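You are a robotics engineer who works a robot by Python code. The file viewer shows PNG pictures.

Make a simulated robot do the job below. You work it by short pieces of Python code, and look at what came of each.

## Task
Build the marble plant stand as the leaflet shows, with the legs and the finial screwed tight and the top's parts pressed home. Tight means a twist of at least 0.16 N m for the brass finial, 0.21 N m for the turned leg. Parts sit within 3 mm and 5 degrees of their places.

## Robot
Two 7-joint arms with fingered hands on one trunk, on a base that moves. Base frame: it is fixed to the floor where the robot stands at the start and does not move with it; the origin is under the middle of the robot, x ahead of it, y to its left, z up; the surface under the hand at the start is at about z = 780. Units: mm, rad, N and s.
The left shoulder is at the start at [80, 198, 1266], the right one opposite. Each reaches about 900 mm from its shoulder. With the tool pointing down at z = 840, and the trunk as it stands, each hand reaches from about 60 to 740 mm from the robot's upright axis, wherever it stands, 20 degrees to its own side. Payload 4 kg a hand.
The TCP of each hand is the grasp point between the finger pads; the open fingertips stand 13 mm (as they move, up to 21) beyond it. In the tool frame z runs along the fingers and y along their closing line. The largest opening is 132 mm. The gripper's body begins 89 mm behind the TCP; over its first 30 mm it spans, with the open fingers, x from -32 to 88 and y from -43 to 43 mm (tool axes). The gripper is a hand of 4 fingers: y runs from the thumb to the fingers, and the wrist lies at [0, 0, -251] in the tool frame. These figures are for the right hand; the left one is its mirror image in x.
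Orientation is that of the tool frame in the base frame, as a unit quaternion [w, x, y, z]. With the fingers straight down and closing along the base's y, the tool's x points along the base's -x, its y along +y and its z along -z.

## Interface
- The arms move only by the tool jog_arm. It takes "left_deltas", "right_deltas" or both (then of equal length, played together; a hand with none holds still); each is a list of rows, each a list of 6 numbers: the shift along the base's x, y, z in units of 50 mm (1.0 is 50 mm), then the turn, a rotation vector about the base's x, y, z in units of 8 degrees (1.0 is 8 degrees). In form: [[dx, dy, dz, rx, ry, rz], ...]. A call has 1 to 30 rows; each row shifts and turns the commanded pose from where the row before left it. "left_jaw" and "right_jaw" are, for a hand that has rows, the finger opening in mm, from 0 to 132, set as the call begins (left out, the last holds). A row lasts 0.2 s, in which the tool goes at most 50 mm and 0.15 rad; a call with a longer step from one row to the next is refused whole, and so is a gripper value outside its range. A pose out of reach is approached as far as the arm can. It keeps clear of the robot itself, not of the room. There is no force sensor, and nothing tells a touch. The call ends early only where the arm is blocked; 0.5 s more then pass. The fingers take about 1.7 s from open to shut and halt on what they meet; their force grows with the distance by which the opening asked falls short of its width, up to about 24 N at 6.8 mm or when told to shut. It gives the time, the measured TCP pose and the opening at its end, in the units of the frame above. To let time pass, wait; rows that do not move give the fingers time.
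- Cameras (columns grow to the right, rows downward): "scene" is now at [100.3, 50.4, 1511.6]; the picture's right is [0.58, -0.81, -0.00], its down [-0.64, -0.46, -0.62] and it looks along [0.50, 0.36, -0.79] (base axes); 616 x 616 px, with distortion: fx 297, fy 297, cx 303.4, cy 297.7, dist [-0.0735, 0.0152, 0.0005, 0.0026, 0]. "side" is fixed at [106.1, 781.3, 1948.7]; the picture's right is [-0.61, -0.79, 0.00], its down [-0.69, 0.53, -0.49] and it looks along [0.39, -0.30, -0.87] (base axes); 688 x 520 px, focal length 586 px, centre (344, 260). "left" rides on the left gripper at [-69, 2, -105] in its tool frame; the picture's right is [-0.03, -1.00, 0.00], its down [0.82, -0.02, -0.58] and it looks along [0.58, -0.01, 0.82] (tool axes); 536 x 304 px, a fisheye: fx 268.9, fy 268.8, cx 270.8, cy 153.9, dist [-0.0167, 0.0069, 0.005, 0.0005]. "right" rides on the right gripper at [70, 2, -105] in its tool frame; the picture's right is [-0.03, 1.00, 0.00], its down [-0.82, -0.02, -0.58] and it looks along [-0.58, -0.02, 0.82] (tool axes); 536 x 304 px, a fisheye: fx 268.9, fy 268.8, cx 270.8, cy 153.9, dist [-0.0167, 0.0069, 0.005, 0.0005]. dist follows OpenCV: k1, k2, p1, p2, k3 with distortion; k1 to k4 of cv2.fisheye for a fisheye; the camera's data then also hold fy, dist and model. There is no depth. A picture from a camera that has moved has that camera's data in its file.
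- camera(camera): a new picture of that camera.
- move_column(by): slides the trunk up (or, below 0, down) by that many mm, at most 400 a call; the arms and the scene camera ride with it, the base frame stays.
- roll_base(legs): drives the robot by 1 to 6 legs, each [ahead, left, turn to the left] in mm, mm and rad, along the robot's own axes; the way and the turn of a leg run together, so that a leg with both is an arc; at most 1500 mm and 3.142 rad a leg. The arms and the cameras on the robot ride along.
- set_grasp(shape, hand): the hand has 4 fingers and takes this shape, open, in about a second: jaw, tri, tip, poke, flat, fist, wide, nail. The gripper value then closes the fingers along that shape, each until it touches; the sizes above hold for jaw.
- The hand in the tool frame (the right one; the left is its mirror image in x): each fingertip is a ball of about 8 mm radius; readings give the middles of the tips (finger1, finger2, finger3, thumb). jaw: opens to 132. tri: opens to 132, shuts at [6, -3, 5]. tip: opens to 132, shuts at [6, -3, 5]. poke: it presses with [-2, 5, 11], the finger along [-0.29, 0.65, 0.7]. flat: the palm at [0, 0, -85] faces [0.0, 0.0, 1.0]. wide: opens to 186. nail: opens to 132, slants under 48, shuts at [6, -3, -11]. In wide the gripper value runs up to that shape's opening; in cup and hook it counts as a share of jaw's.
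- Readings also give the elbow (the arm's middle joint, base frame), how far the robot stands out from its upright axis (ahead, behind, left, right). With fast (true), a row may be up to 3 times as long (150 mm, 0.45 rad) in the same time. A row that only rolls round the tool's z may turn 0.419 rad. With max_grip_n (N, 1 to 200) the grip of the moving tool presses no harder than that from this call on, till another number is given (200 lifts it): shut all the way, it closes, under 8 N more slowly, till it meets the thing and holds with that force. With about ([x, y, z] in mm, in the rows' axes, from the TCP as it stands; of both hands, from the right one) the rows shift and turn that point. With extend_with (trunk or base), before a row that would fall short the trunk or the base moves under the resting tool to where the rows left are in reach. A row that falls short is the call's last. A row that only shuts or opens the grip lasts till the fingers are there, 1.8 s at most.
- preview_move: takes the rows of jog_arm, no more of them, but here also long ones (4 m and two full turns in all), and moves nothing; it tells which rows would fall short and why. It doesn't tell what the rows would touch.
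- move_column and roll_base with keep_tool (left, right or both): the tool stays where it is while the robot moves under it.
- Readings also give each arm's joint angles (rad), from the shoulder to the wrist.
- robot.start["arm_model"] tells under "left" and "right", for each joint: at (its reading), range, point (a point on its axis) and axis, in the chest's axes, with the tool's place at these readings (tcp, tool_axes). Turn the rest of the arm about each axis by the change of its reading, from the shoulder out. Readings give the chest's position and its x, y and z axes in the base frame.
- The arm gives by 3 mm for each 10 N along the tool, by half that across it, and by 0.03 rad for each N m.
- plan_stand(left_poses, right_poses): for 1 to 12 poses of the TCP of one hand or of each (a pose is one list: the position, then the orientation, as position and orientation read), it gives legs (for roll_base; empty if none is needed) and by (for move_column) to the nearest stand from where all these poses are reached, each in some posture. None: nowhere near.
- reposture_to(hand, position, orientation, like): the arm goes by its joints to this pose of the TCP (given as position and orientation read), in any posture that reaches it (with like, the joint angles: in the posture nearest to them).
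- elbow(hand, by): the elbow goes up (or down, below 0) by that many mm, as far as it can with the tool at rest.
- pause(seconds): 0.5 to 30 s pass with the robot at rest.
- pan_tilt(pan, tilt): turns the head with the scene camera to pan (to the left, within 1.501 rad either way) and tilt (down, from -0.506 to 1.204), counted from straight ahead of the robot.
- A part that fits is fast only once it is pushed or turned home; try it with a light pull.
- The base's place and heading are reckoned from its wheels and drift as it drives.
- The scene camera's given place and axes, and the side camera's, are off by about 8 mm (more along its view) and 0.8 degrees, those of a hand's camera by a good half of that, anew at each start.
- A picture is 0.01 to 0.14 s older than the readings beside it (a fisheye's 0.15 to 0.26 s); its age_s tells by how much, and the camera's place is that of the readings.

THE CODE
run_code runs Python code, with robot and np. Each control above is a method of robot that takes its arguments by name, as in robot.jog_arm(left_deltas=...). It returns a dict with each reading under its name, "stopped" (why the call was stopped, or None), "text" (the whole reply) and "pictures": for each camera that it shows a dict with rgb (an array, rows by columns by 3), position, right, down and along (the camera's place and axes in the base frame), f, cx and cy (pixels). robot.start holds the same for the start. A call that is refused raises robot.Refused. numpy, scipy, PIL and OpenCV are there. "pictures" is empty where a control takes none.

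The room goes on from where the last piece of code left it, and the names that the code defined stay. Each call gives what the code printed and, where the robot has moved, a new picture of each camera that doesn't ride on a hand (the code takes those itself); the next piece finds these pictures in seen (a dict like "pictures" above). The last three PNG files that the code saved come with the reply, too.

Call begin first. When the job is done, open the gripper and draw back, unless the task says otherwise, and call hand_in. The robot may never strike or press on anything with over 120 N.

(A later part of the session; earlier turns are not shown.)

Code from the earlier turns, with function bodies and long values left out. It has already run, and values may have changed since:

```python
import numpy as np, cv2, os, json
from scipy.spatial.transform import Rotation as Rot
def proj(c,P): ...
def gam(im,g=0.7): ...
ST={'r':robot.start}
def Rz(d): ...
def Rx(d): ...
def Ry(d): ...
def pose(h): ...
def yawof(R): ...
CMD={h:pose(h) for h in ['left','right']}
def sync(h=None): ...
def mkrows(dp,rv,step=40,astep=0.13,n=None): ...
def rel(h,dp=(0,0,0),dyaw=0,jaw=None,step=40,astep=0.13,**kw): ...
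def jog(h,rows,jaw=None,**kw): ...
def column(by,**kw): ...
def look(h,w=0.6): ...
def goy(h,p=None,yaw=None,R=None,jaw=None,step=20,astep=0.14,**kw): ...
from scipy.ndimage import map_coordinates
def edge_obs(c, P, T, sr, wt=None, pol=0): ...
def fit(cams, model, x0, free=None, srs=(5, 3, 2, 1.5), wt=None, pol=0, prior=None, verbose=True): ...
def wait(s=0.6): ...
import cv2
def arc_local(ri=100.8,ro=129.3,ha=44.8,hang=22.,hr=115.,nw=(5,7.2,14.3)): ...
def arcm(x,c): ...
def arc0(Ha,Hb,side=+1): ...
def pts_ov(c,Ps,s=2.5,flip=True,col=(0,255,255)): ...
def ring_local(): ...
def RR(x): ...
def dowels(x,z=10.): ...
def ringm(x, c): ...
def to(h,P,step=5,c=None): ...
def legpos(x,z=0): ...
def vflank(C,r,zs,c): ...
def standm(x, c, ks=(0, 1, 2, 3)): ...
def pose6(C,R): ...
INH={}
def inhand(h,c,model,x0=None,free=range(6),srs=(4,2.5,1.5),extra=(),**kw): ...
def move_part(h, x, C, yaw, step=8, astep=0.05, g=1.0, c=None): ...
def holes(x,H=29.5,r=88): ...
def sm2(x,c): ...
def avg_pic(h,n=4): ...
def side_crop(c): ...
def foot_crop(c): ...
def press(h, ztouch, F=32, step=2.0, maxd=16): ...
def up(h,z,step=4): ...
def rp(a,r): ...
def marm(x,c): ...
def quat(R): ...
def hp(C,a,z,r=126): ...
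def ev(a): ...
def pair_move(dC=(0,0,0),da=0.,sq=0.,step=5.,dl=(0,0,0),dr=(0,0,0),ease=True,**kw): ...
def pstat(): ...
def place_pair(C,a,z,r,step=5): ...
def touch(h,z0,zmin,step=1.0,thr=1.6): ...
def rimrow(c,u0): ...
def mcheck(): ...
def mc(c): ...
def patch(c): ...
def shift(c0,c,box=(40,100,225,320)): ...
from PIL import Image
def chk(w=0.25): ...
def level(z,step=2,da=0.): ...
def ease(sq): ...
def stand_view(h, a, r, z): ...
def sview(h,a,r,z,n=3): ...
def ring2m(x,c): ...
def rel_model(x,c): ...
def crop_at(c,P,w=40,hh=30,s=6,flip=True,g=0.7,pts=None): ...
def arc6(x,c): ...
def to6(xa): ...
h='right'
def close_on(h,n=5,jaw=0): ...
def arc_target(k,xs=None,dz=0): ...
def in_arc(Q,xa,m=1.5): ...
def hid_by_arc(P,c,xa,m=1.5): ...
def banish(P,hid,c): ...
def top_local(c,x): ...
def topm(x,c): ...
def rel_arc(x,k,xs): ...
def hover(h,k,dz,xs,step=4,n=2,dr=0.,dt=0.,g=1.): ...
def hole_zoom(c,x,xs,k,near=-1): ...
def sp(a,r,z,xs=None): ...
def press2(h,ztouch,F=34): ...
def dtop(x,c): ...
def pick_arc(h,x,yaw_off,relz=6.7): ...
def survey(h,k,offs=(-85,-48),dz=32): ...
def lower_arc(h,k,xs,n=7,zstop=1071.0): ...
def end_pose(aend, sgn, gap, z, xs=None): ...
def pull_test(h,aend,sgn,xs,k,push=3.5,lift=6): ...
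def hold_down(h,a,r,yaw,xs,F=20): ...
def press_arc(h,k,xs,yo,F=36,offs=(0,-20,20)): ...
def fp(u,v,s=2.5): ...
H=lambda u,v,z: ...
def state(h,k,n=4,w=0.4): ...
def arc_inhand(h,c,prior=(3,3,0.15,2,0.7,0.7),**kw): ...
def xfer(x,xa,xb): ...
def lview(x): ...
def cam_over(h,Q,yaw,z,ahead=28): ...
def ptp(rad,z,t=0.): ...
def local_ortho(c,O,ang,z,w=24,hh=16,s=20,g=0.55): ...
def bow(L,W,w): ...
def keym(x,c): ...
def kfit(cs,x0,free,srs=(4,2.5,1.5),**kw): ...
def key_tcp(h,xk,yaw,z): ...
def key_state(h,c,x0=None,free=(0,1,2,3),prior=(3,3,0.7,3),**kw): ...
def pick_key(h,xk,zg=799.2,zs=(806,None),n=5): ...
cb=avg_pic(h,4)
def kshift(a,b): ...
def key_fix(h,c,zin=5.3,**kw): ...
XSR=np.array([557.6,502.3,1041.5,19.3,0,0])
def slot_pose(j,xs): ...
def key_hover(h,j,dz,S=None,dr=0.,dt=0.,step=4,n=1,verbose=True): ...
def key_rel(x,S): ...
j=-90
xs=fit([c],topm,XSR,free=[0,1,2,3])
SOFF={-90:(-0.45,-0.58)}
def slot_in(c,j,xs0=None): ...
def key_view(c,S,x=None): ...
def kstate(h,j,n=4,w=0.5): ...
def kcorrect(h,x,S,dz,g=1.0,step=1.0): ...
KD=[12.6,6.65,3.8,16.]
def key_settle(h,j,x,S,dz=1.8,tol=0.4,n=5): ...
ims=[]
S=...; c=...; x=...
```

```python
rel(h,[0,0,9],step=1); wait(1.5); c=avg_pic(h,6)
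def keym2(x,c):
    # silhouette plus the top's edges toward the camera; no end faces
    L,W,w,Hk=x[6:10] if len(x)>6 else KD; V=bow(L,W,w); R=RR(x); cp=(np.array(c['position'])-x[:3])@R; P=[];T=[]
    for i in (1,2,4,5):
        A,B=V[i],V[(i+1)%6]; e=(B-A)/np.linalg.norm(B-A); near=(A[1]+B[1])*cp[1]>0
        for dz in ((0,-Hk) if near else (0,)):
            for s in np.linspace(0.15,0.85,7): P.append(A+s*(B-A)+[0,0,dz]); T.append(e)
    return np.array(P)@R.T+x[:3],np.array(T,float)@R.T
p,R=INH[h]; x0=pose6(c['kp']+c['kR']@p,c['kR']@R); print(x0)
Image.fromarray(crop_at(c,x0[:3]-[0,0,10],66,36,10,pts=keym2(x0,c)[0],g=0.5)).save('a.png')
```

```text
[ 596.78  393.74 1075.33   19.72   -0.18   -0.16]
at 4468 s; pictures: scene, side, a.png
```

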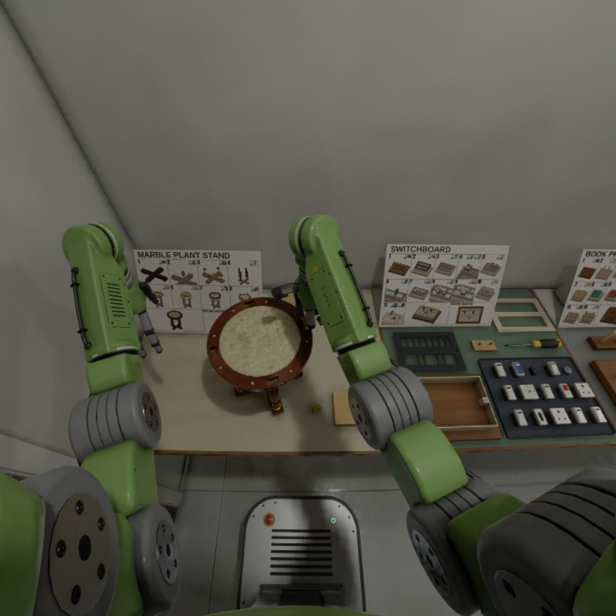

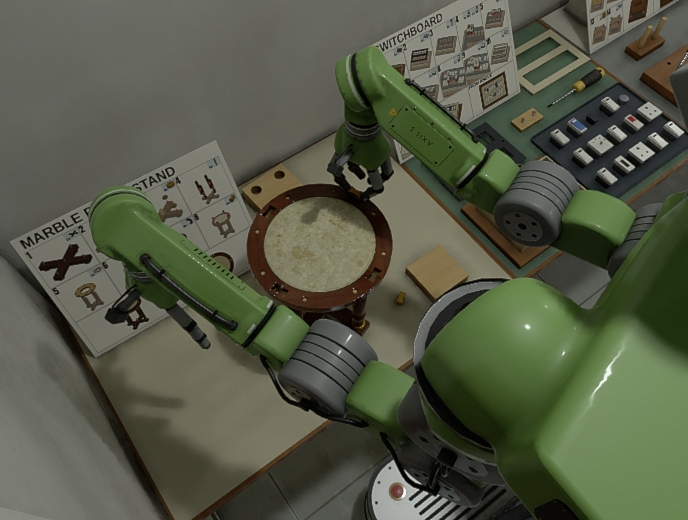

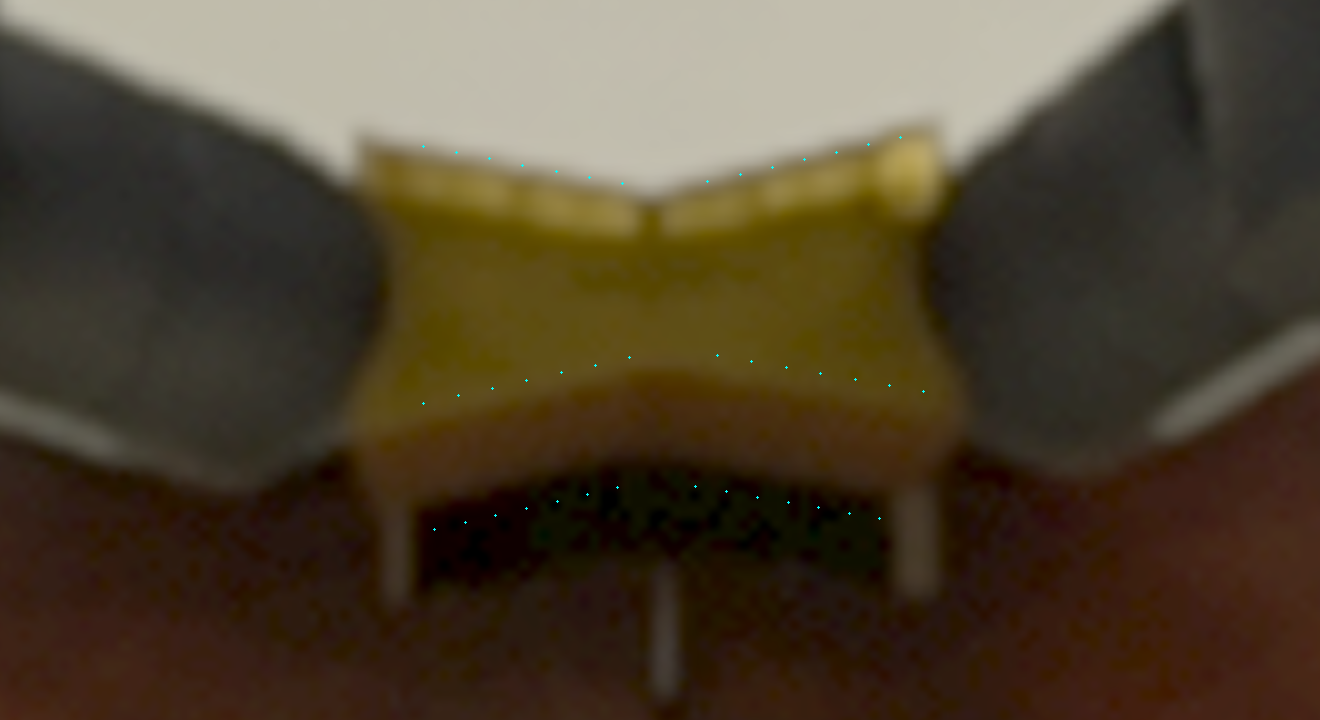

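```python
def KR(x): return Rz(x[3])@Ry(x[5])@Rx(x[4])
def keym3(x,c):
    L,W,w,Hk=x[6:10] if len(x)>6 else KD; V=bow(L,W,w); R=KR(x); cp=(np.array(c['position'])-x[:3])@R; P=[];T=[]
    for i in (1,2,4,5):
        A,B=V[i],V[(i+1)%6]; e=(B-A)/np.linalg.norm(B-A); near=(A[1]+B[1])*cp[1]>0
        for dz in ((0,-Hk) if near else (0,)):
            for s in np.linspace(0.15,0.85,7): P.append(A+s*(B-A)+[0,0,dz]); T.append(e)
    return np.array(P)@R.T+x[:3],np.array(T,float)@R.T
def boost(c):
    d=dict(c); d['_g']=cv2.GaussianBlur(np.sqrt(c['rgb'].astype(np.float32)/255.),(0,0),0.6)*1.6; return d
def kfit3(c,x0,free=(0,1,3,4),srs=(3,2,1.3),**kw): return fit([boost(c)],keym3,x0,free=list(free),srs=srs,**kw)
ims=[]
for cc,th in ((cb,0),(c,8)):
    x0=pose6(cc['kp']+cc['kR']@np.array([18.,-0.5,5.3]),cc['kR']@R); x0[4]=th*np.sign((np.array(cc['position'])-x0[:3])@ev(x0[3]-90)); x0[5]=0
    x3=kfit3(cc,x0); print(np.round(cc['kR'].T@(x3[:3]-cc['kp']),2)); x4=kfit3(cc,np.r_[x3,KD],free=(0,1,3,4,7,8))
    ims.append(crop_at(cc,x0[:3]-[0,0,8],66,30,10,pts=keym3(x3,cc)[0],g=0.5))
Image.fromarray(np.vstack(ims)).save('a.png')
```

```text
fit [547.64 276.49 805.84 105.93  -1.1    0.  ] n 43 med px 0.13
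[18.38 -0.44  5.3 ]
fit [547.67 276.66 805.84 105.64  -0.31   0.    12.6    6.57   3.67  16.  ] n 45 med px 0.14
fit [ 597.04  394.47 1075.33   20.36  -23.31    0.  ] n 43 med px 0.10
[18.33 -0.81  5.3 ]
fit [ 597.05  394.47 1075.33   20.38  -23.29    0.     12.6     6.55    3.88   16.  ] n 45 med px 0.10
at 4468 s; pictures: a.png
```

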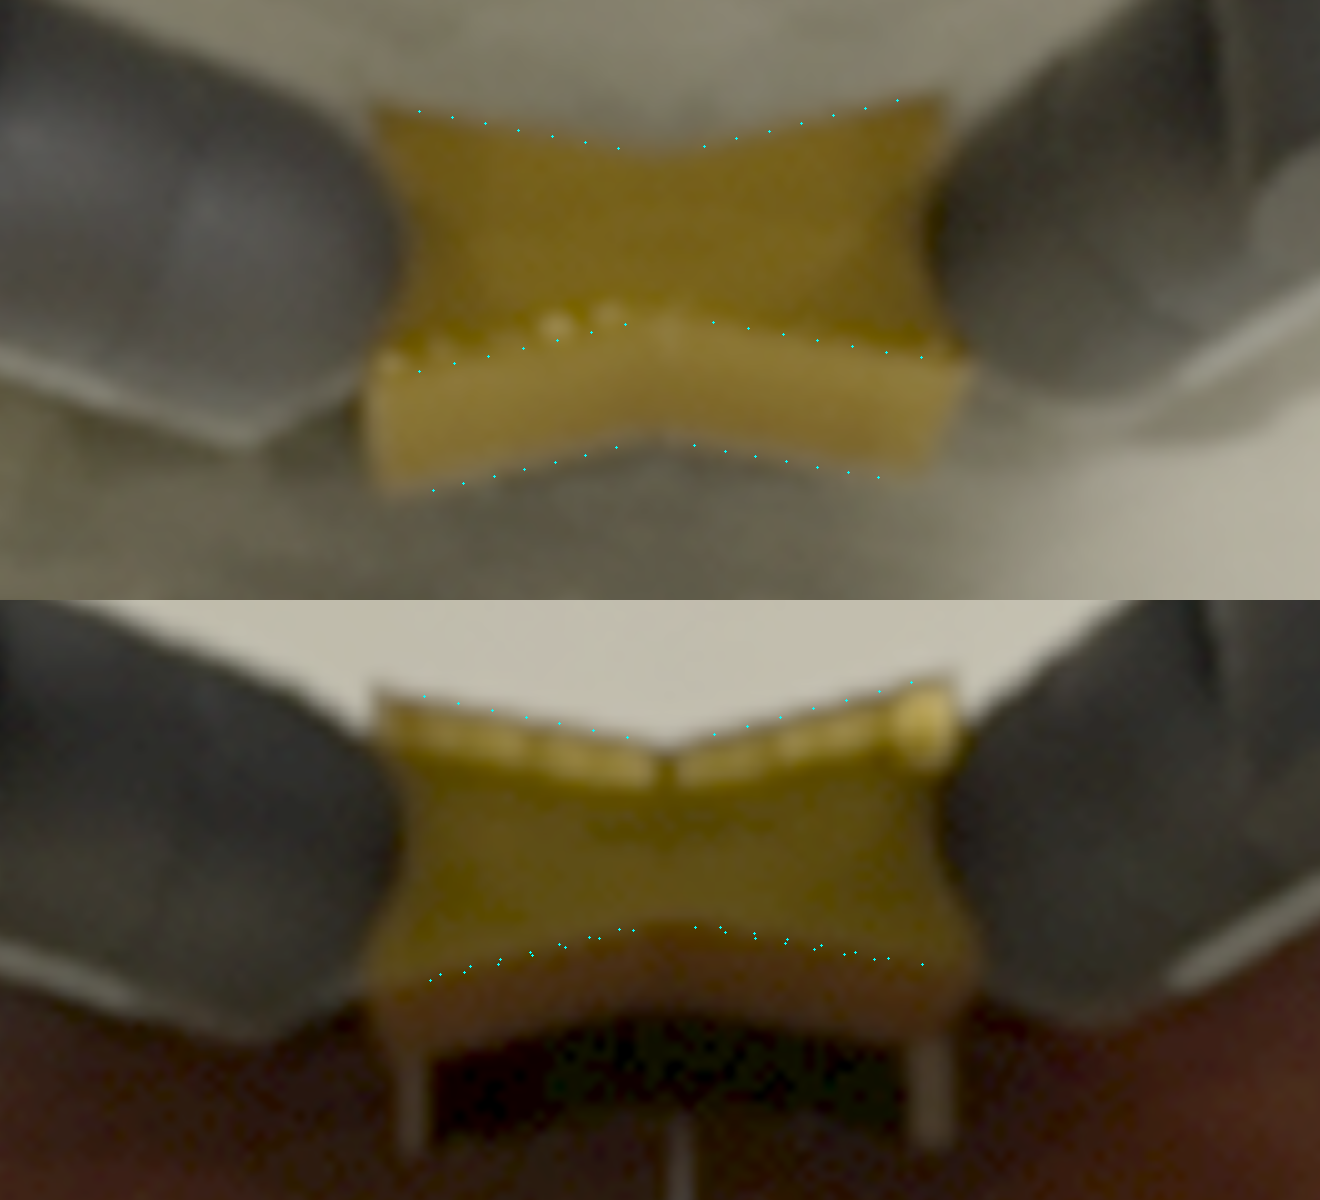

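```python
def key3(h,c,th=None,zin=5.3,verbose=False):
    p,R=INH[h]; Rw=c['kR']@R; yaw=np.degrees(np.arctan2(Rw[1,0],Rw[0,0])); M=Rz(-yaw)@Rw
    x0=np.r_[c['kp']+c['kR']@np.array([p[0],p[1],zin]),yaw,np.degrees(np.arctan2(M[2,1],M[1,1])),np.degrees(-np.arcsin(M[2,0]))]
    b=boost(c); best=None
    for d in ((0,) if th is None else th):
        xx=x0.copy(); xx[4]+=d; xx=fit([b],keym3,xx,free=[0,1,3],srs=(2.5,),verbose=False); xx=fit([b],keym3,xx,free=[0,1,3,4],srs=(1.5,1.2),verbose=False)
        P,T=keym3(xx,b); q,n,ok,e=edge_obs(b,P,T,1.0); res=np.abs(((proj(b,P)-q)*n).sum(1)); sc=(ok*(res<0.5)*np.minimum(e,0.08)).sum()
        sep=np.linalg.norm(proj(b,(xx[:3]+KR(xx)@[0,0,-KD[3]])[None])-proj(b,xx[None,:3]))
        if verbose: print(d,np.round(xx,2),round(sc,2),round(sep,1))
        if sep>3.5 and (best is None or sc>best[0]): best=(sc,xx)
    x=best[1]; INH[h]=(c['kR'].T@(x[:3]-c['kp']),c['kR'].T@KR(x)); return x
INH[h]=(np.array([18.3,-0.8,5.3]),INH[h][1])
x=key3(h,c,th=(-12,-8,-4,0,4),verbose=True); print(x)
def kbottom(x): return x[:3]+KR(x)@[0,0,-KD[3]]
def key_rel(x,S):
    d=Rz(90-S[3])@(kbottom(x)-S[:3]); n=Rz(90-S[3])@KR(x)[:,2]; return np.round([d[0],d[1],d[2],(x[3]-S[3]+90)%180-90,np.degrees(np.arcsin(n[0]))],2)
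def kcorrect(h,x,S,dz,g=1.0,step=1.0,gt=0.,dr=0.,dt=0.):
    B=kbottom(x); C=S[:3]+[0,0,dz]+dr*ev(S[3]-90)+dt*ev(S[3]); dy=(S[3]-x[3]+90)%180-90
    dR=Rz(g*dy)@Rot.from_rotvec(-gt*np.radians(x[4])*ev(x[3])).as_matrix(); v=CMD[h][0]-B
    jog(h,mkrows(g*(C-B)+(dR@v-v),Rot.from_matrix(dR).as_rotvec(),step,0.02))
def kstate(h,j,n=4,w=0.5):
    wait(w); c=avg_pic(h,n); x=key3(h,c,th=(-3,0,3)); S=slot_in(c,j)
    print(np.round(c['kp'],1),'cmd z %.1f'%CMD[h][0][2],'bottom vs slot [r,t,dz,yaw,lean]',key_rel(x,S),'inhand',np.round(INH[h][0],1)); return c,x,S
S=slot_in(c,j); print(key_rel(x,S))
kcorrect(h,x,S,5,gt=1.0,step=0.6); c,x,S=kstate(h,j,6)
Image.fromarray(np.vstack([np.hstack([key_view(c,S)]*2),crop_at(c,x[:3]-[0,0,10],66,30,10,pts=keym3(x,c)[0],g=0.5)])).save('a.png')
```

```text
-12 [ 597.05  394.47 1075.33   20.41  -23.1    -0.09] 2.87 2.3
-8 [ 597.21  394.51 1075.33   20.23  -19.29   -0.09] 2.32 3.8
-4 [ 597.17  394.51 1075.33   20.15  -21.48   -0.09] 2.27 2.8
0 [ 599.52  395.99 1075.33   24.34    3.11   -0.09] 1.29 15.4
4 [ 599.47  395.99 1075.33   24.6     2.79   -0.09] 1.31 15.2
[ 597.21  394.51 1075.33   20.23  -19.29   -0.09]
[  5.72   1.03   4.99   0.6  -19.29]
Traceback (most recent call last):
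  File "code346", line 25, in <module>
    kcorrect(h,x,S,5,gt=1.0,step=0.6); c,x,S=kstate(h,j,6)
                                             ~~~~~~^^^^^^^
  File "code346", line 22, in kstate
    wait(w); c=avg_pic(h,n); x=key3(h,c,th=(-3,0,3)); S=slot_in(c,j)
                               ~~~~^^^^^^^^^^^^^^^^^
  File "code346", line 11, in key3
    x=best[1]; INH[h]=(c['kR'].T@(x[:3]-c['kp']),c['kR'].T@KR(x)); return x
      ~~~~^^^
TypeError: 'NoneType' object is not subscriptable
at 4472 s; pictures: scene, side
```

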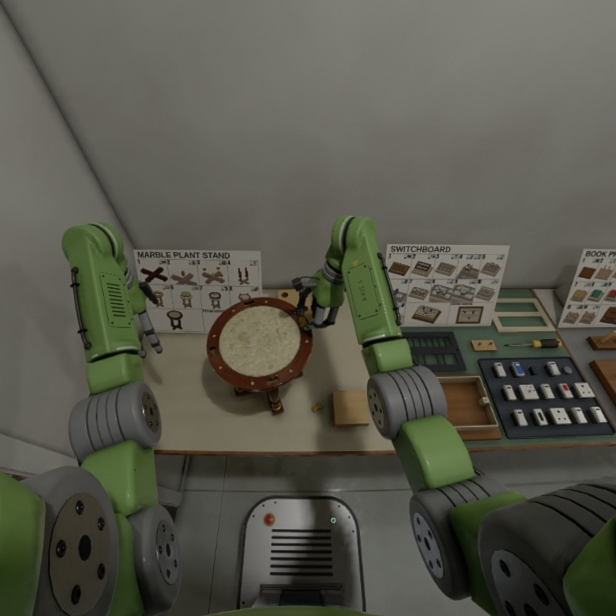

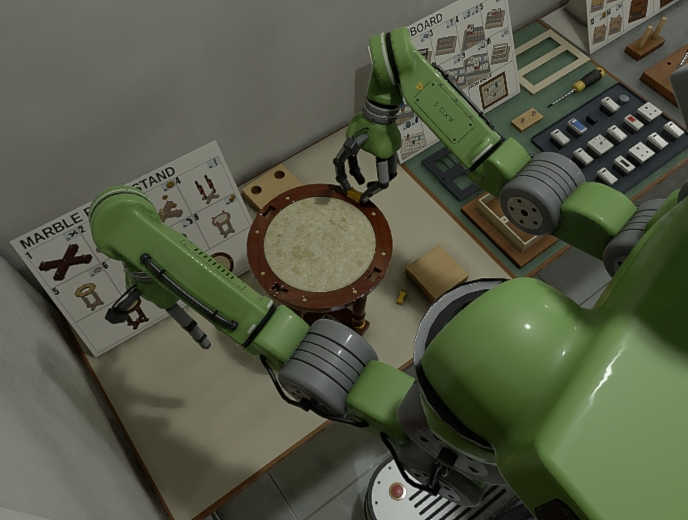

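```python
c=avg_pic(h,2); Rn=c['kR']; print(np.round(Rn[:,2],3))
Pk=c['kp']+Rn@np.array([18.3,-0.8,21.])
dR=Rot.from_rotvec(-np.radians(11.7)*ev(20.2)).as_matrix(); v=CMD[h][0]-Pk
jog(h,mkrows(dR@v-v+[0,0,2],Rot.from_matrix(dR).as_rotvec(),0.8,0.02)); wait(0.6); c=avg_pic(h,8); print(np.round(c['kR'][:,2],3),c['kp'])
def kprofile(c,y0=-0.8,zin=5.3,plot=True):
    # colour along the tool's x in the plane of the key's top, following the V of the near side
    sg=1 if c['hand']=='right' else -1; xs_=np.arange(8,34,0.1); ys=np.r_[np.linspace(-9.5,-2.5,12),np.linspace(2.5,9.5,12)]; g=np.sqrt(c['rgb'].astype(np.float32)/255); out=[]
    for sl in (1,-1):
        X=xs_[:,None]+sl*np.abs(ys)[None]*(KD[1]-KD[2])/KD[0]; P=np.stack([sg*X,y0+ys[None]+0*X,zin+0*X],-1)@c['kR'].T+c['kp']; uv=proj(c,P)
        out.append(np.stack([map_coordinates(g[...,k_],[uv[...,1],uv[...,0]],order=1).mean(1) for k_ in range(3)],1))
    return xs_,out
def plot_prof(cs):
    im=np.full((300*len(cs),1300,3),255,np.uint8)
    for i,cc in enumerate(cs):
        xs_,(a,b)=kprofile(cc); pr=np.where((xs_>18.3)[:,None],a,b)
        for k_,col in enumerate(((255,0,0),(0,160,0),(0,0,255))): cv2.polylines(im,[np.stack([(xs_-8)*50,300*i+295-pr[:,k_]*330],1).astype(np.int32)],False,col,2)
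        for t in range(8,34): cv2.line(im,((t-8)*50,300*i),((t-8)*50,300*i+299),(210,210,210),1); cv2.putText(im,str(t),((t-8)*50+2,300*i+14),0,0.5,(0,0,0))
    return im
Image.fromarray(np.vstack([plot_prof([cb,c]),crop_at(c,c['kp']+c['kR']@[18.3,0,14],65,30,10,g=0.5)])).save('a.png')
```

```text
[-0.11  0.31 -0.94]
[-0.04  0.12 -0.99] [ 601.66  379.98 1080.98]
at 4475 s; pictures: scene, side, a.png
```

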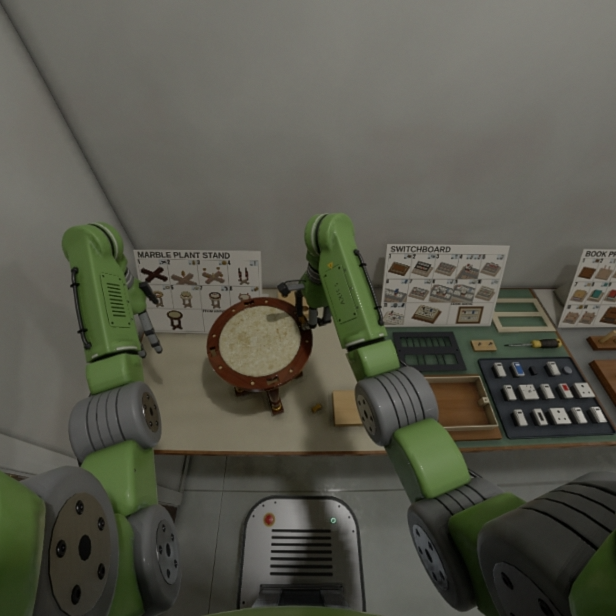

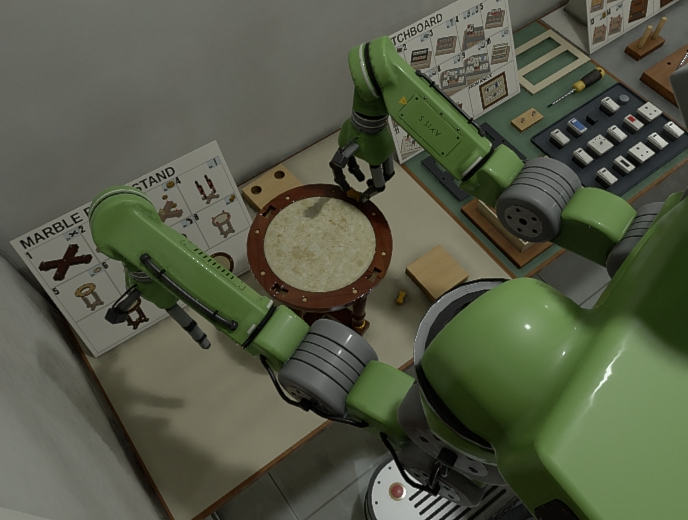

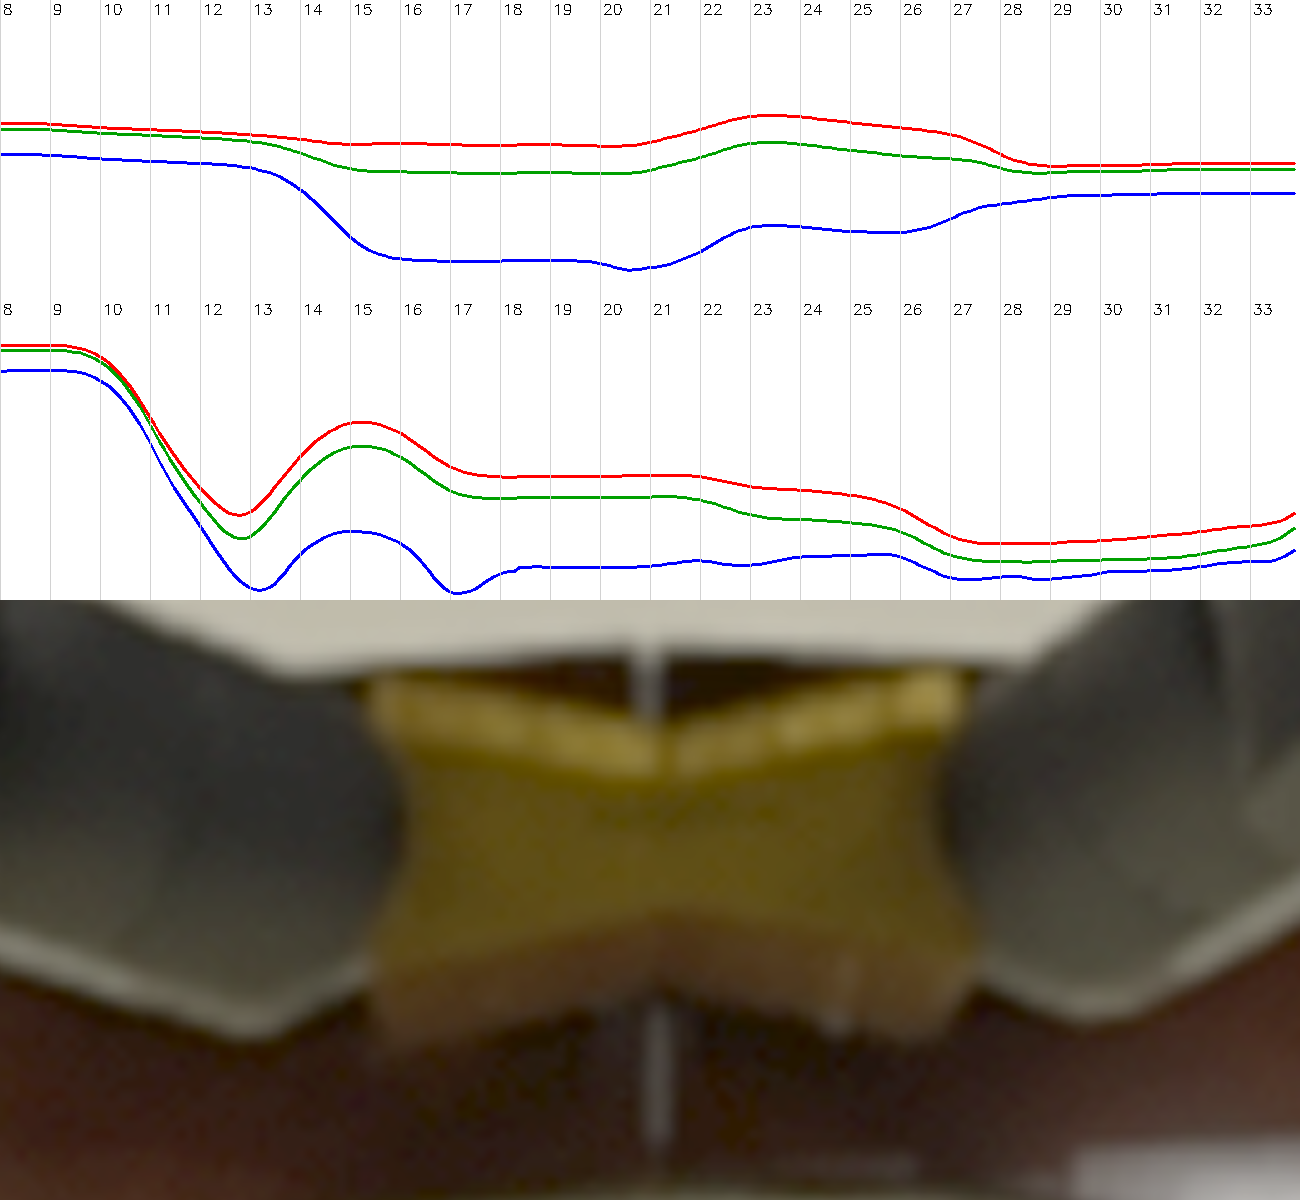

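```python
def set_inhand_key(h,c,p,lean):
    # lean: top toward the camera, in the tool frame
    sg=1 if h=='right' else -1; t=np.radians(lean); zk=np.array([sg*np.sin(t),0,-np.cos(t)]); xk_=np.array([0,1.,0]); yk=np.cross(zk,xk_)
    INH[h]=(np.array(p,float),np.stack([xk_,yk,zk],1))
def key3(h,c,verbose=False):
    p,R=INH[h]; Rw=c['kR']@R; yaw=np.degrees(np.arctan2(Rw[1,0],Rw[0,0])); M=Rz(-yaw)@Rw
    x0=np.r_[c['kp']+c['kR']@p,yaw,np.degrees(np.arctan2(M[2,1],M[1,1])),np.degrees(-np.arcsin(M[2,0]))]
    x=fit([boost(c)],keym3,x0,free=[0,1,3],srs=(1.5,1.2),prior=(0.3,0.3,1),verbose=verbose)
    q=c['kR'].T@(x[:3]-c['kp']); q[2]=p[2]; INH[h]=(q,c['kR'].T@KR(x)); return x
set_inhand_key(h,c,(18.4,-0.8,5.3),8.3)
def kstate(h,j,n=4,w=0.5):
    wait(w); c=avg_pic(h,n); x=key3(h,c); S=slot_in(c,j)
    print(np.round(c['kp'],1),'cmd z %.1f'%CMD[h][0][2],'bottom vs slot [r,t,dz,yaw,lean]',key_rel(x,S),'inhand',np.round(INH[h][0],1)); return c,x,S
def key_view(c,S,x=None,s=22):
    yw=yawof(c['kR'])+(-90 if c['hand']=='right' else 90); w,hh=20,8; O=S[:3]-3*ev(yw+90)
    im=local_ortho(c,O,yw,S[2],w=w,hh=hh,s=s,g=0.4)
    def dots(V,col):
        for i in range(len(V)):
            for t in np.linspace(0,1,7):
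                p=Rz(-yw)@(V[i]+t*(V[(i+1)%len(V)]-V[i])-O); cv2.circle(im,(int((p[0]+w)*s),int((hh-p[1])*s)),1,col,-1)
    dots(bow(13.7,7.65,4.9)@Rz(S[3]).T+S[:3],(255,0,255))
    if x is not None:
        V=(bow(*KD[:3])-[0,0,KD[3]])@KR(x).T+x[:3]; cp=np.array(c['position']); V=cp+(V-cp)*((S[2]-cp[2])/(V[:,2]-cp[2]))[:,None]; dots(V,(0,255,0))
    return im
c,x,S=kstate(h,j,6); ims=[key_view(c,S,x)]
kcorrect(h,x,S,3,g=0.9,step=0.7); c,x,S=kstate(h,j,6); ims.append(key_view(c,S,x))
kcorrect(h,x,S,2,g=0.6,step=0.35); c,x,S=kstate(h,j,10); ims.append(key_view(c,S,x))
Image.fromarray(np.vstack(ims)).save('a.png')
```

```text
[ 601.8  380.  1080.9] cmd z 1080.8 bottom vs slot [r,t,dz,yaw,lean] [-1.98 -1.02  6.33  1.85 -0.99] inhand [17.9 -2.   5.3]
[ 603.1  378.9 1077.1] cmd z 1077.9 bottom vs slot [r,t,dz,yaw,lean] [-1.04  1.56  3.4   1.06 -0.62] inhand [17.7 -2.3  5.3]
[ 601.7  378.6 1075.4] cmd z 1077.0 bottom vs slot [r,t,dz,yaw,lean] [-0.5  -0.87  1.47  0.26 -0.79] inhand [17.5 -2.4  5.3]
at 4480 s; pictures: scene, side, a.png
```

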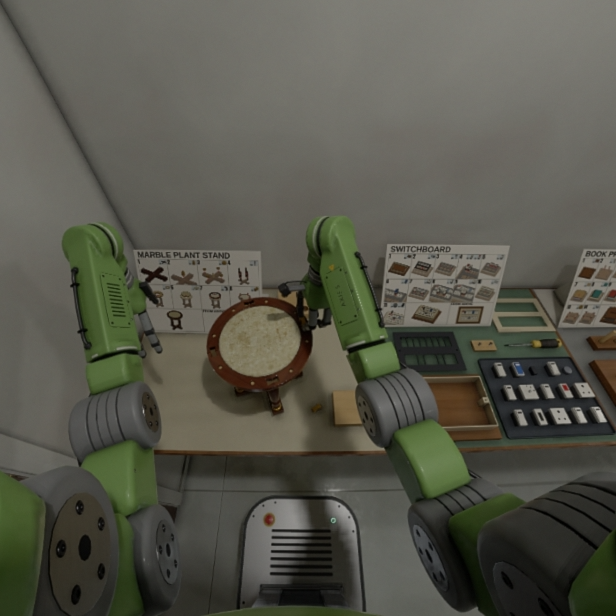

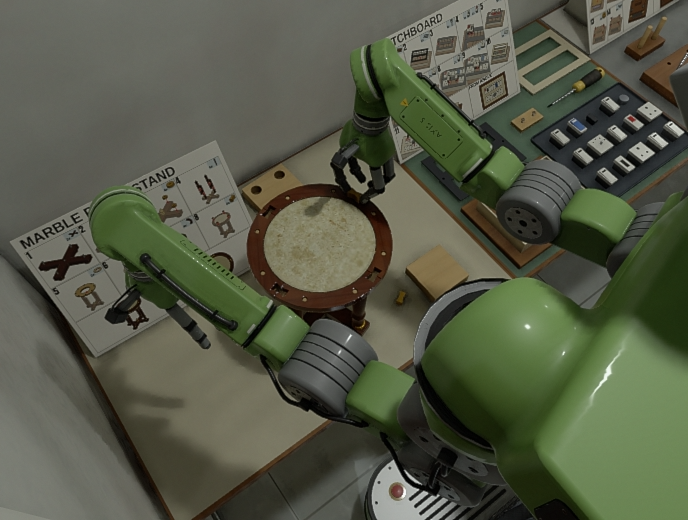

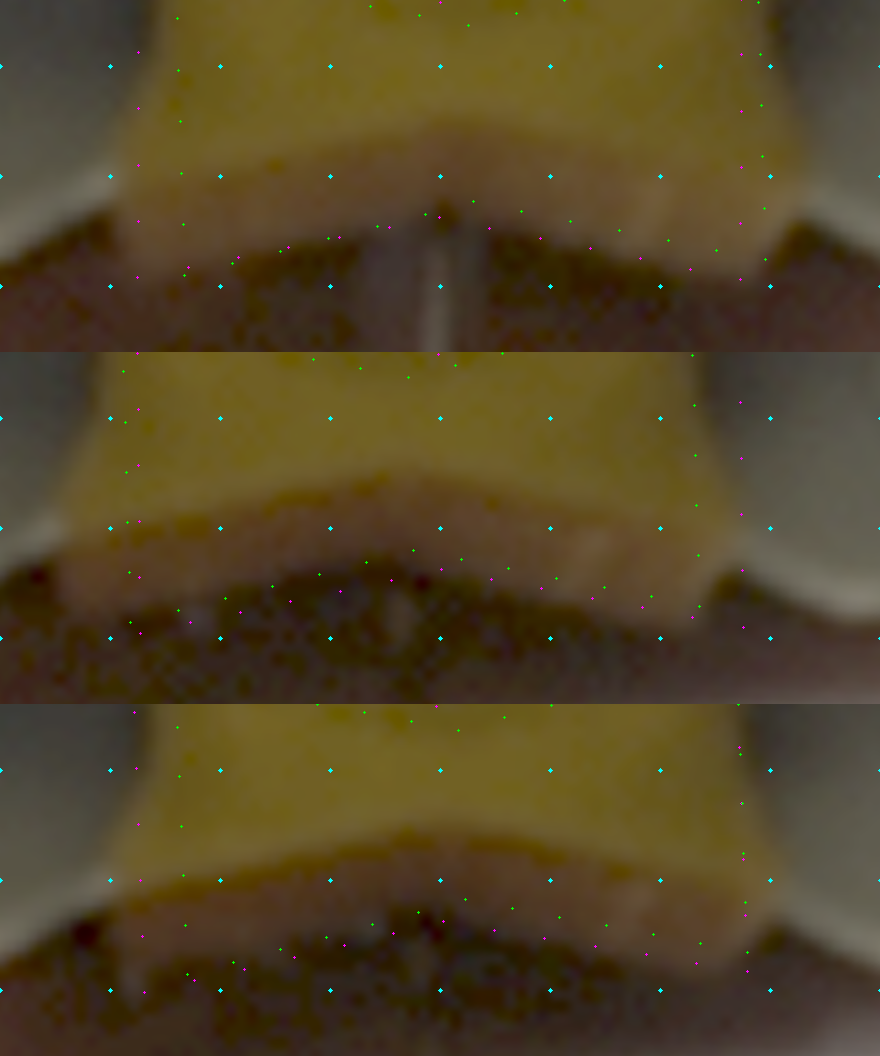

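```python
import inspect
print(pose('right'),pose('left'))
```

```text
(array([ 602.7,  378.2, 1075.4]), array([[-0.29,  0.96, -0.04],
       [ 0.95,  0.29,  0.13],
       [ 0.13, -0.  , -0.99]])) (array([ 570.1,  770.2, 1092. ]), array([[ 0.34, -0.94,  0.  ],
       [-0.94, -0.34, -0.  ],
       [ 0.  ,  0.  , -1.  ]]))
at 4480 s; pictures: none, as the robot has not moved
```

```python
h='right';j=-90
c=avg_pic(h,4); S=slot_in(c,j); print(c['kp'],S,CMD[h][0])
from PIL import Image
Image.fromarray(cv2.resize(gam(c['rgb'],0.6),None,fx=2,fy=2,interpolation=cv2.INTER_CUBIC)).save('a.png')
Image.fromarray(key_view(c,S)).save('b.png')
```

```text
[ 601.68  378.58 1075.4 ] [ 595.8   395.02 1055.06   19.35] [ 602.48  375.46 1077.01]
at 4480 s; pictures: a.png, b.png
```

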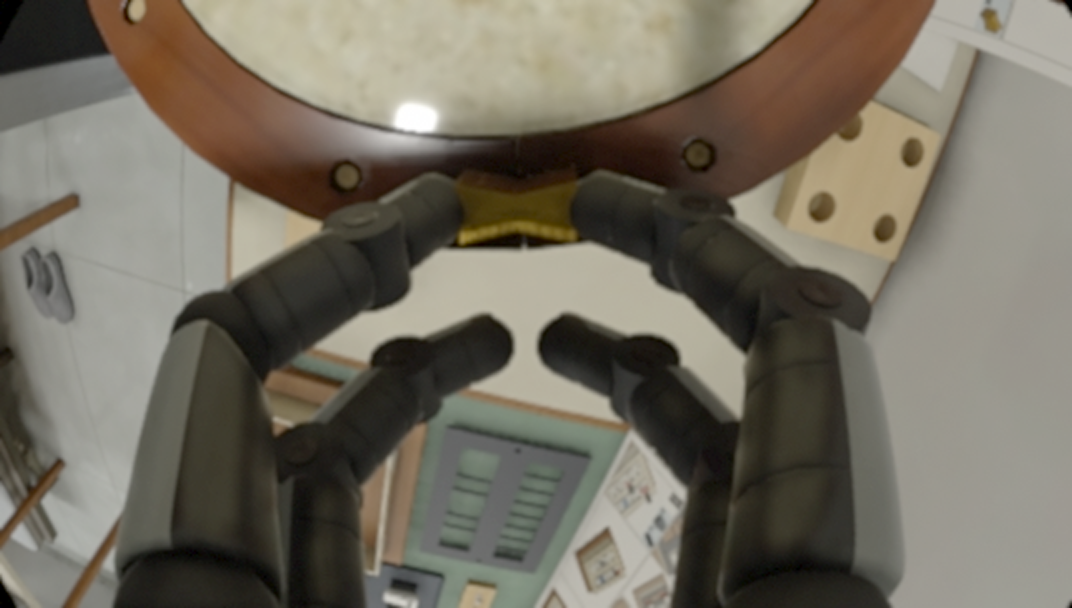

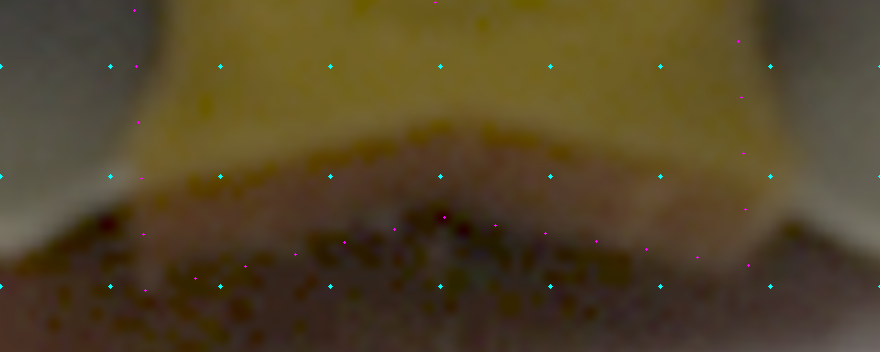

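```python
set_inhand_key(h,c,(18.4,-0.8,5.3),8.3)
def key3(h,c,verbose=False):
    p,R=INH[h]; Rw=c['kR']@R; yaw=np.degrees(np.arctan2(Rw[1,0],Rw[0,0])); M=Rz(-yaw)@Rw
    return np.r_[c['kp']+c['kR']@p,yaw,np.degrees(np.arctan2(M[2,1],M[1,1])),np.degrees(-np.arcsin(M[2,0]))]
x=key3(h,c); print(x,key_rel(x,S))
kcorrect(h,x,S,2.0)
c,x,S=kstate(h,j,n=6)
Image.fromarray(key_view(c,S,x)).save('b.png')
def zoomc(c,box=(205,70,335,140),s=8,g=0.45):
    a=gam(np.ascontiguousarray(c['rgb'][box[1]:box[3],box[0]:box[2]]),g); return cv2.resize(a,None,fx=s,fy=s,interpolation=cv2.INTER_CUBIC)
Image.fromarray(zoomc(c,(195,65,325,135))).save('a.png')
```

```text
[ 595.39  396.46 1072.54   16.96   -0.8     0.16] [-1.28  0.03  1.48 -2.39 -0.79]
[ 602.8  376.3 1077.6] cmd z 1077.5 bottom vs slot [r,t,dz,yaw,lean] [ 0.68  0.6   3.08  0.23 -1.  ] inhand [18.4 -0.8  5.3]
at 4481 s; pictures: scene, side, b.png, a.png
```

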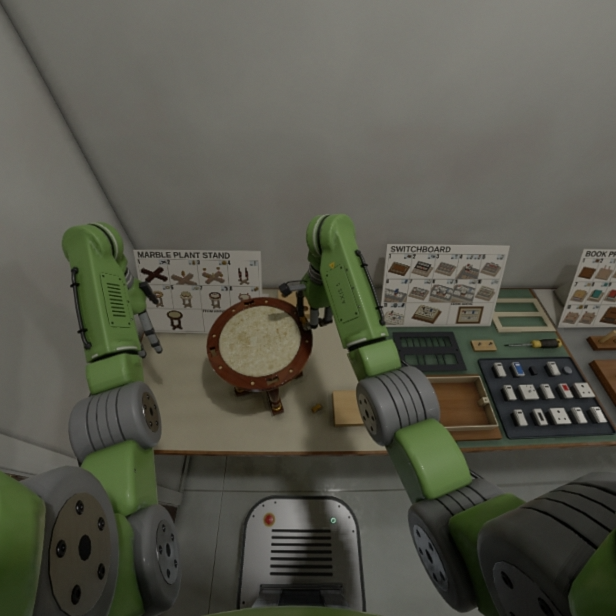

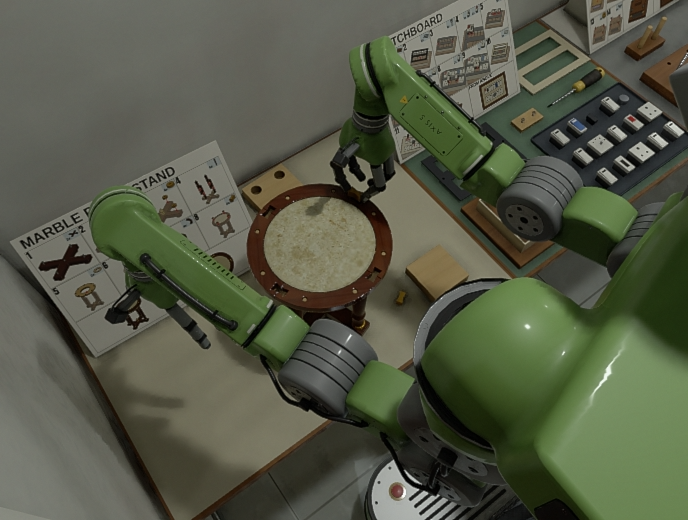

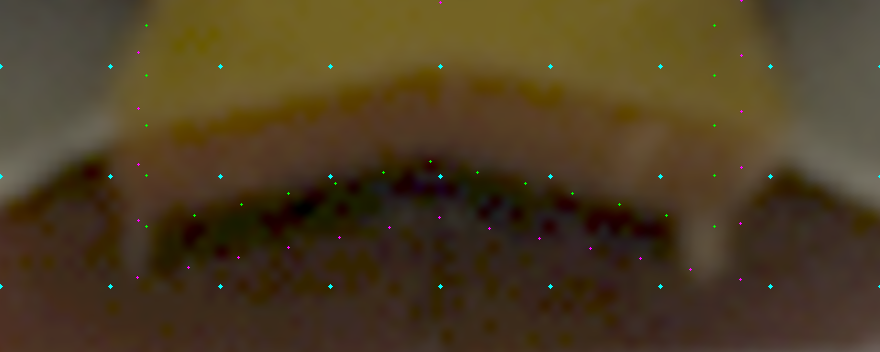

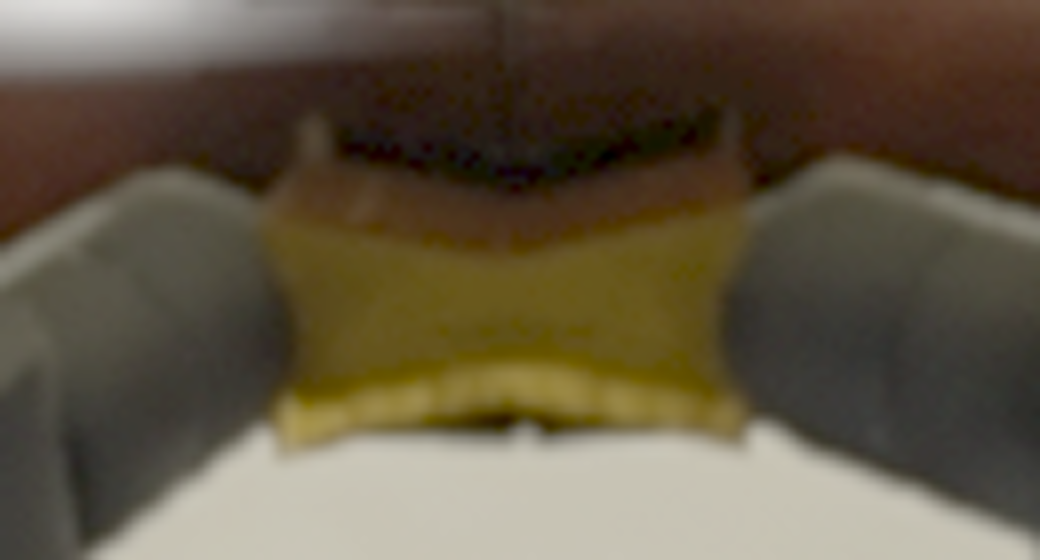

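```python
def stack(ims): return np.vstack(ims)
ims=[]
for i in range(2):
    rel(h,[0,0,-1.6],step=0.8); c,x,S=kstate(h,j,n=5); ims.append(key_view(c,S,x))
Image.fromarray(stack(ims)).save('b.png'); Image.fromarray(zoomc(c,(195,65,325,135))).save('a.png')
```

```text
[ 603.4  376.5 1076.3] cmd z 1075.9 bottom vs slot [r,t,dz,yaw,lean] [ 0.64  0.4   1.92  0.07 -1.03] inhand [18.4 -0.8  5.3]
[ 602.7  376.6 1074.5] cmd z 1074.3 bottom vs slot [r,t,dz,yaw,lean] [ 0.43  1.52  0.07  0.82 -0.97] inhand [18.4 -0.8  5.3]
at 4484 s; pictures: scene, side, b.png, a.png
```

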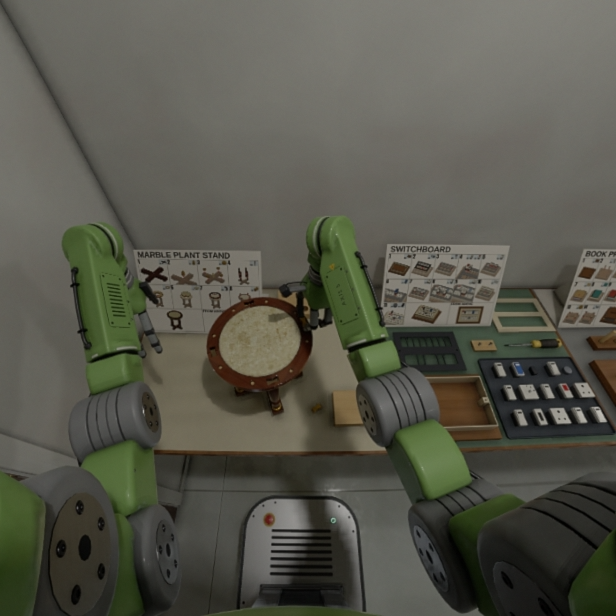

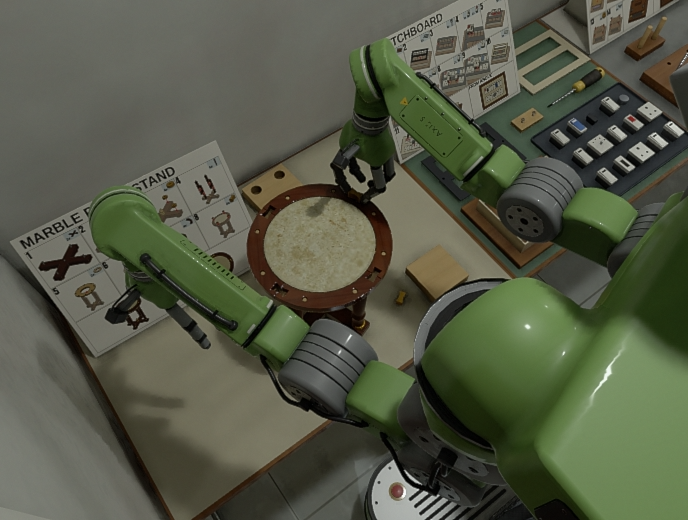

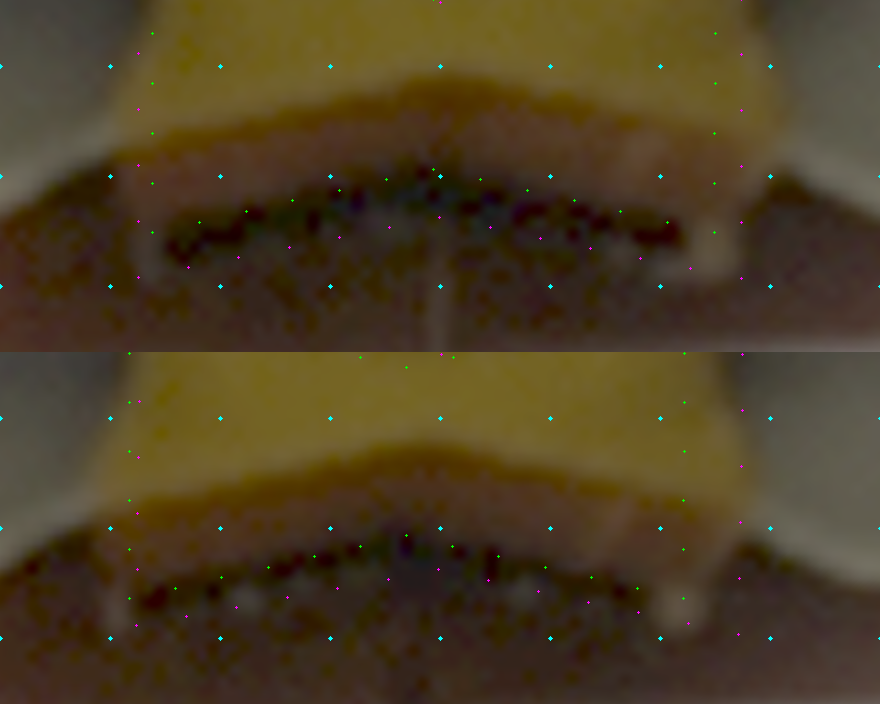

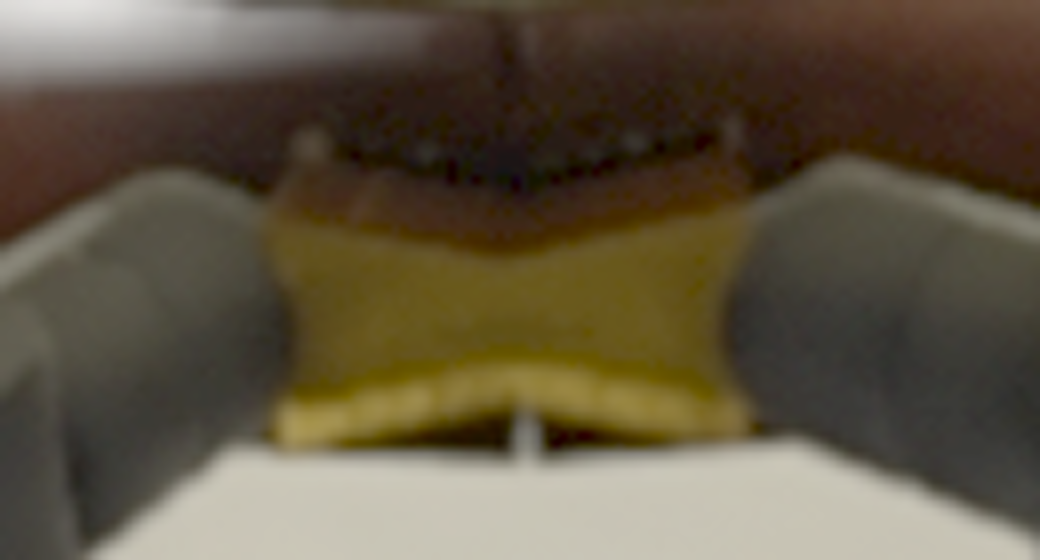

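```python
ims=[]
for i in range(2):
    rel(h,[0,0,-1.5],step=0.8); c,x,S=kstate(h,j,n=5); ims.append(zoomc(c,(195,70,325,130),s=7))
Image.fromarray(stack(ims)).save('b.png')
```

```text
[ 602.1  376.7 1072.9] cmd z 1072.8 bottom vs slot [r,t,dz,yaw,lean] [ 0.09  0.78 -0.79  0.82 -1.07] inhand [18.4 -0.8  5.3]
[ 602.9  376.8 1070.9] cmd z 1071.3 bottom vs slot [r,t,dz,yaw,lean] [ 0.22  1.28 -2.14  0.78 -1.01] inhand [18.4 -0.8  5.3]
at 4486 s; pictures: scene, side, b.png
```

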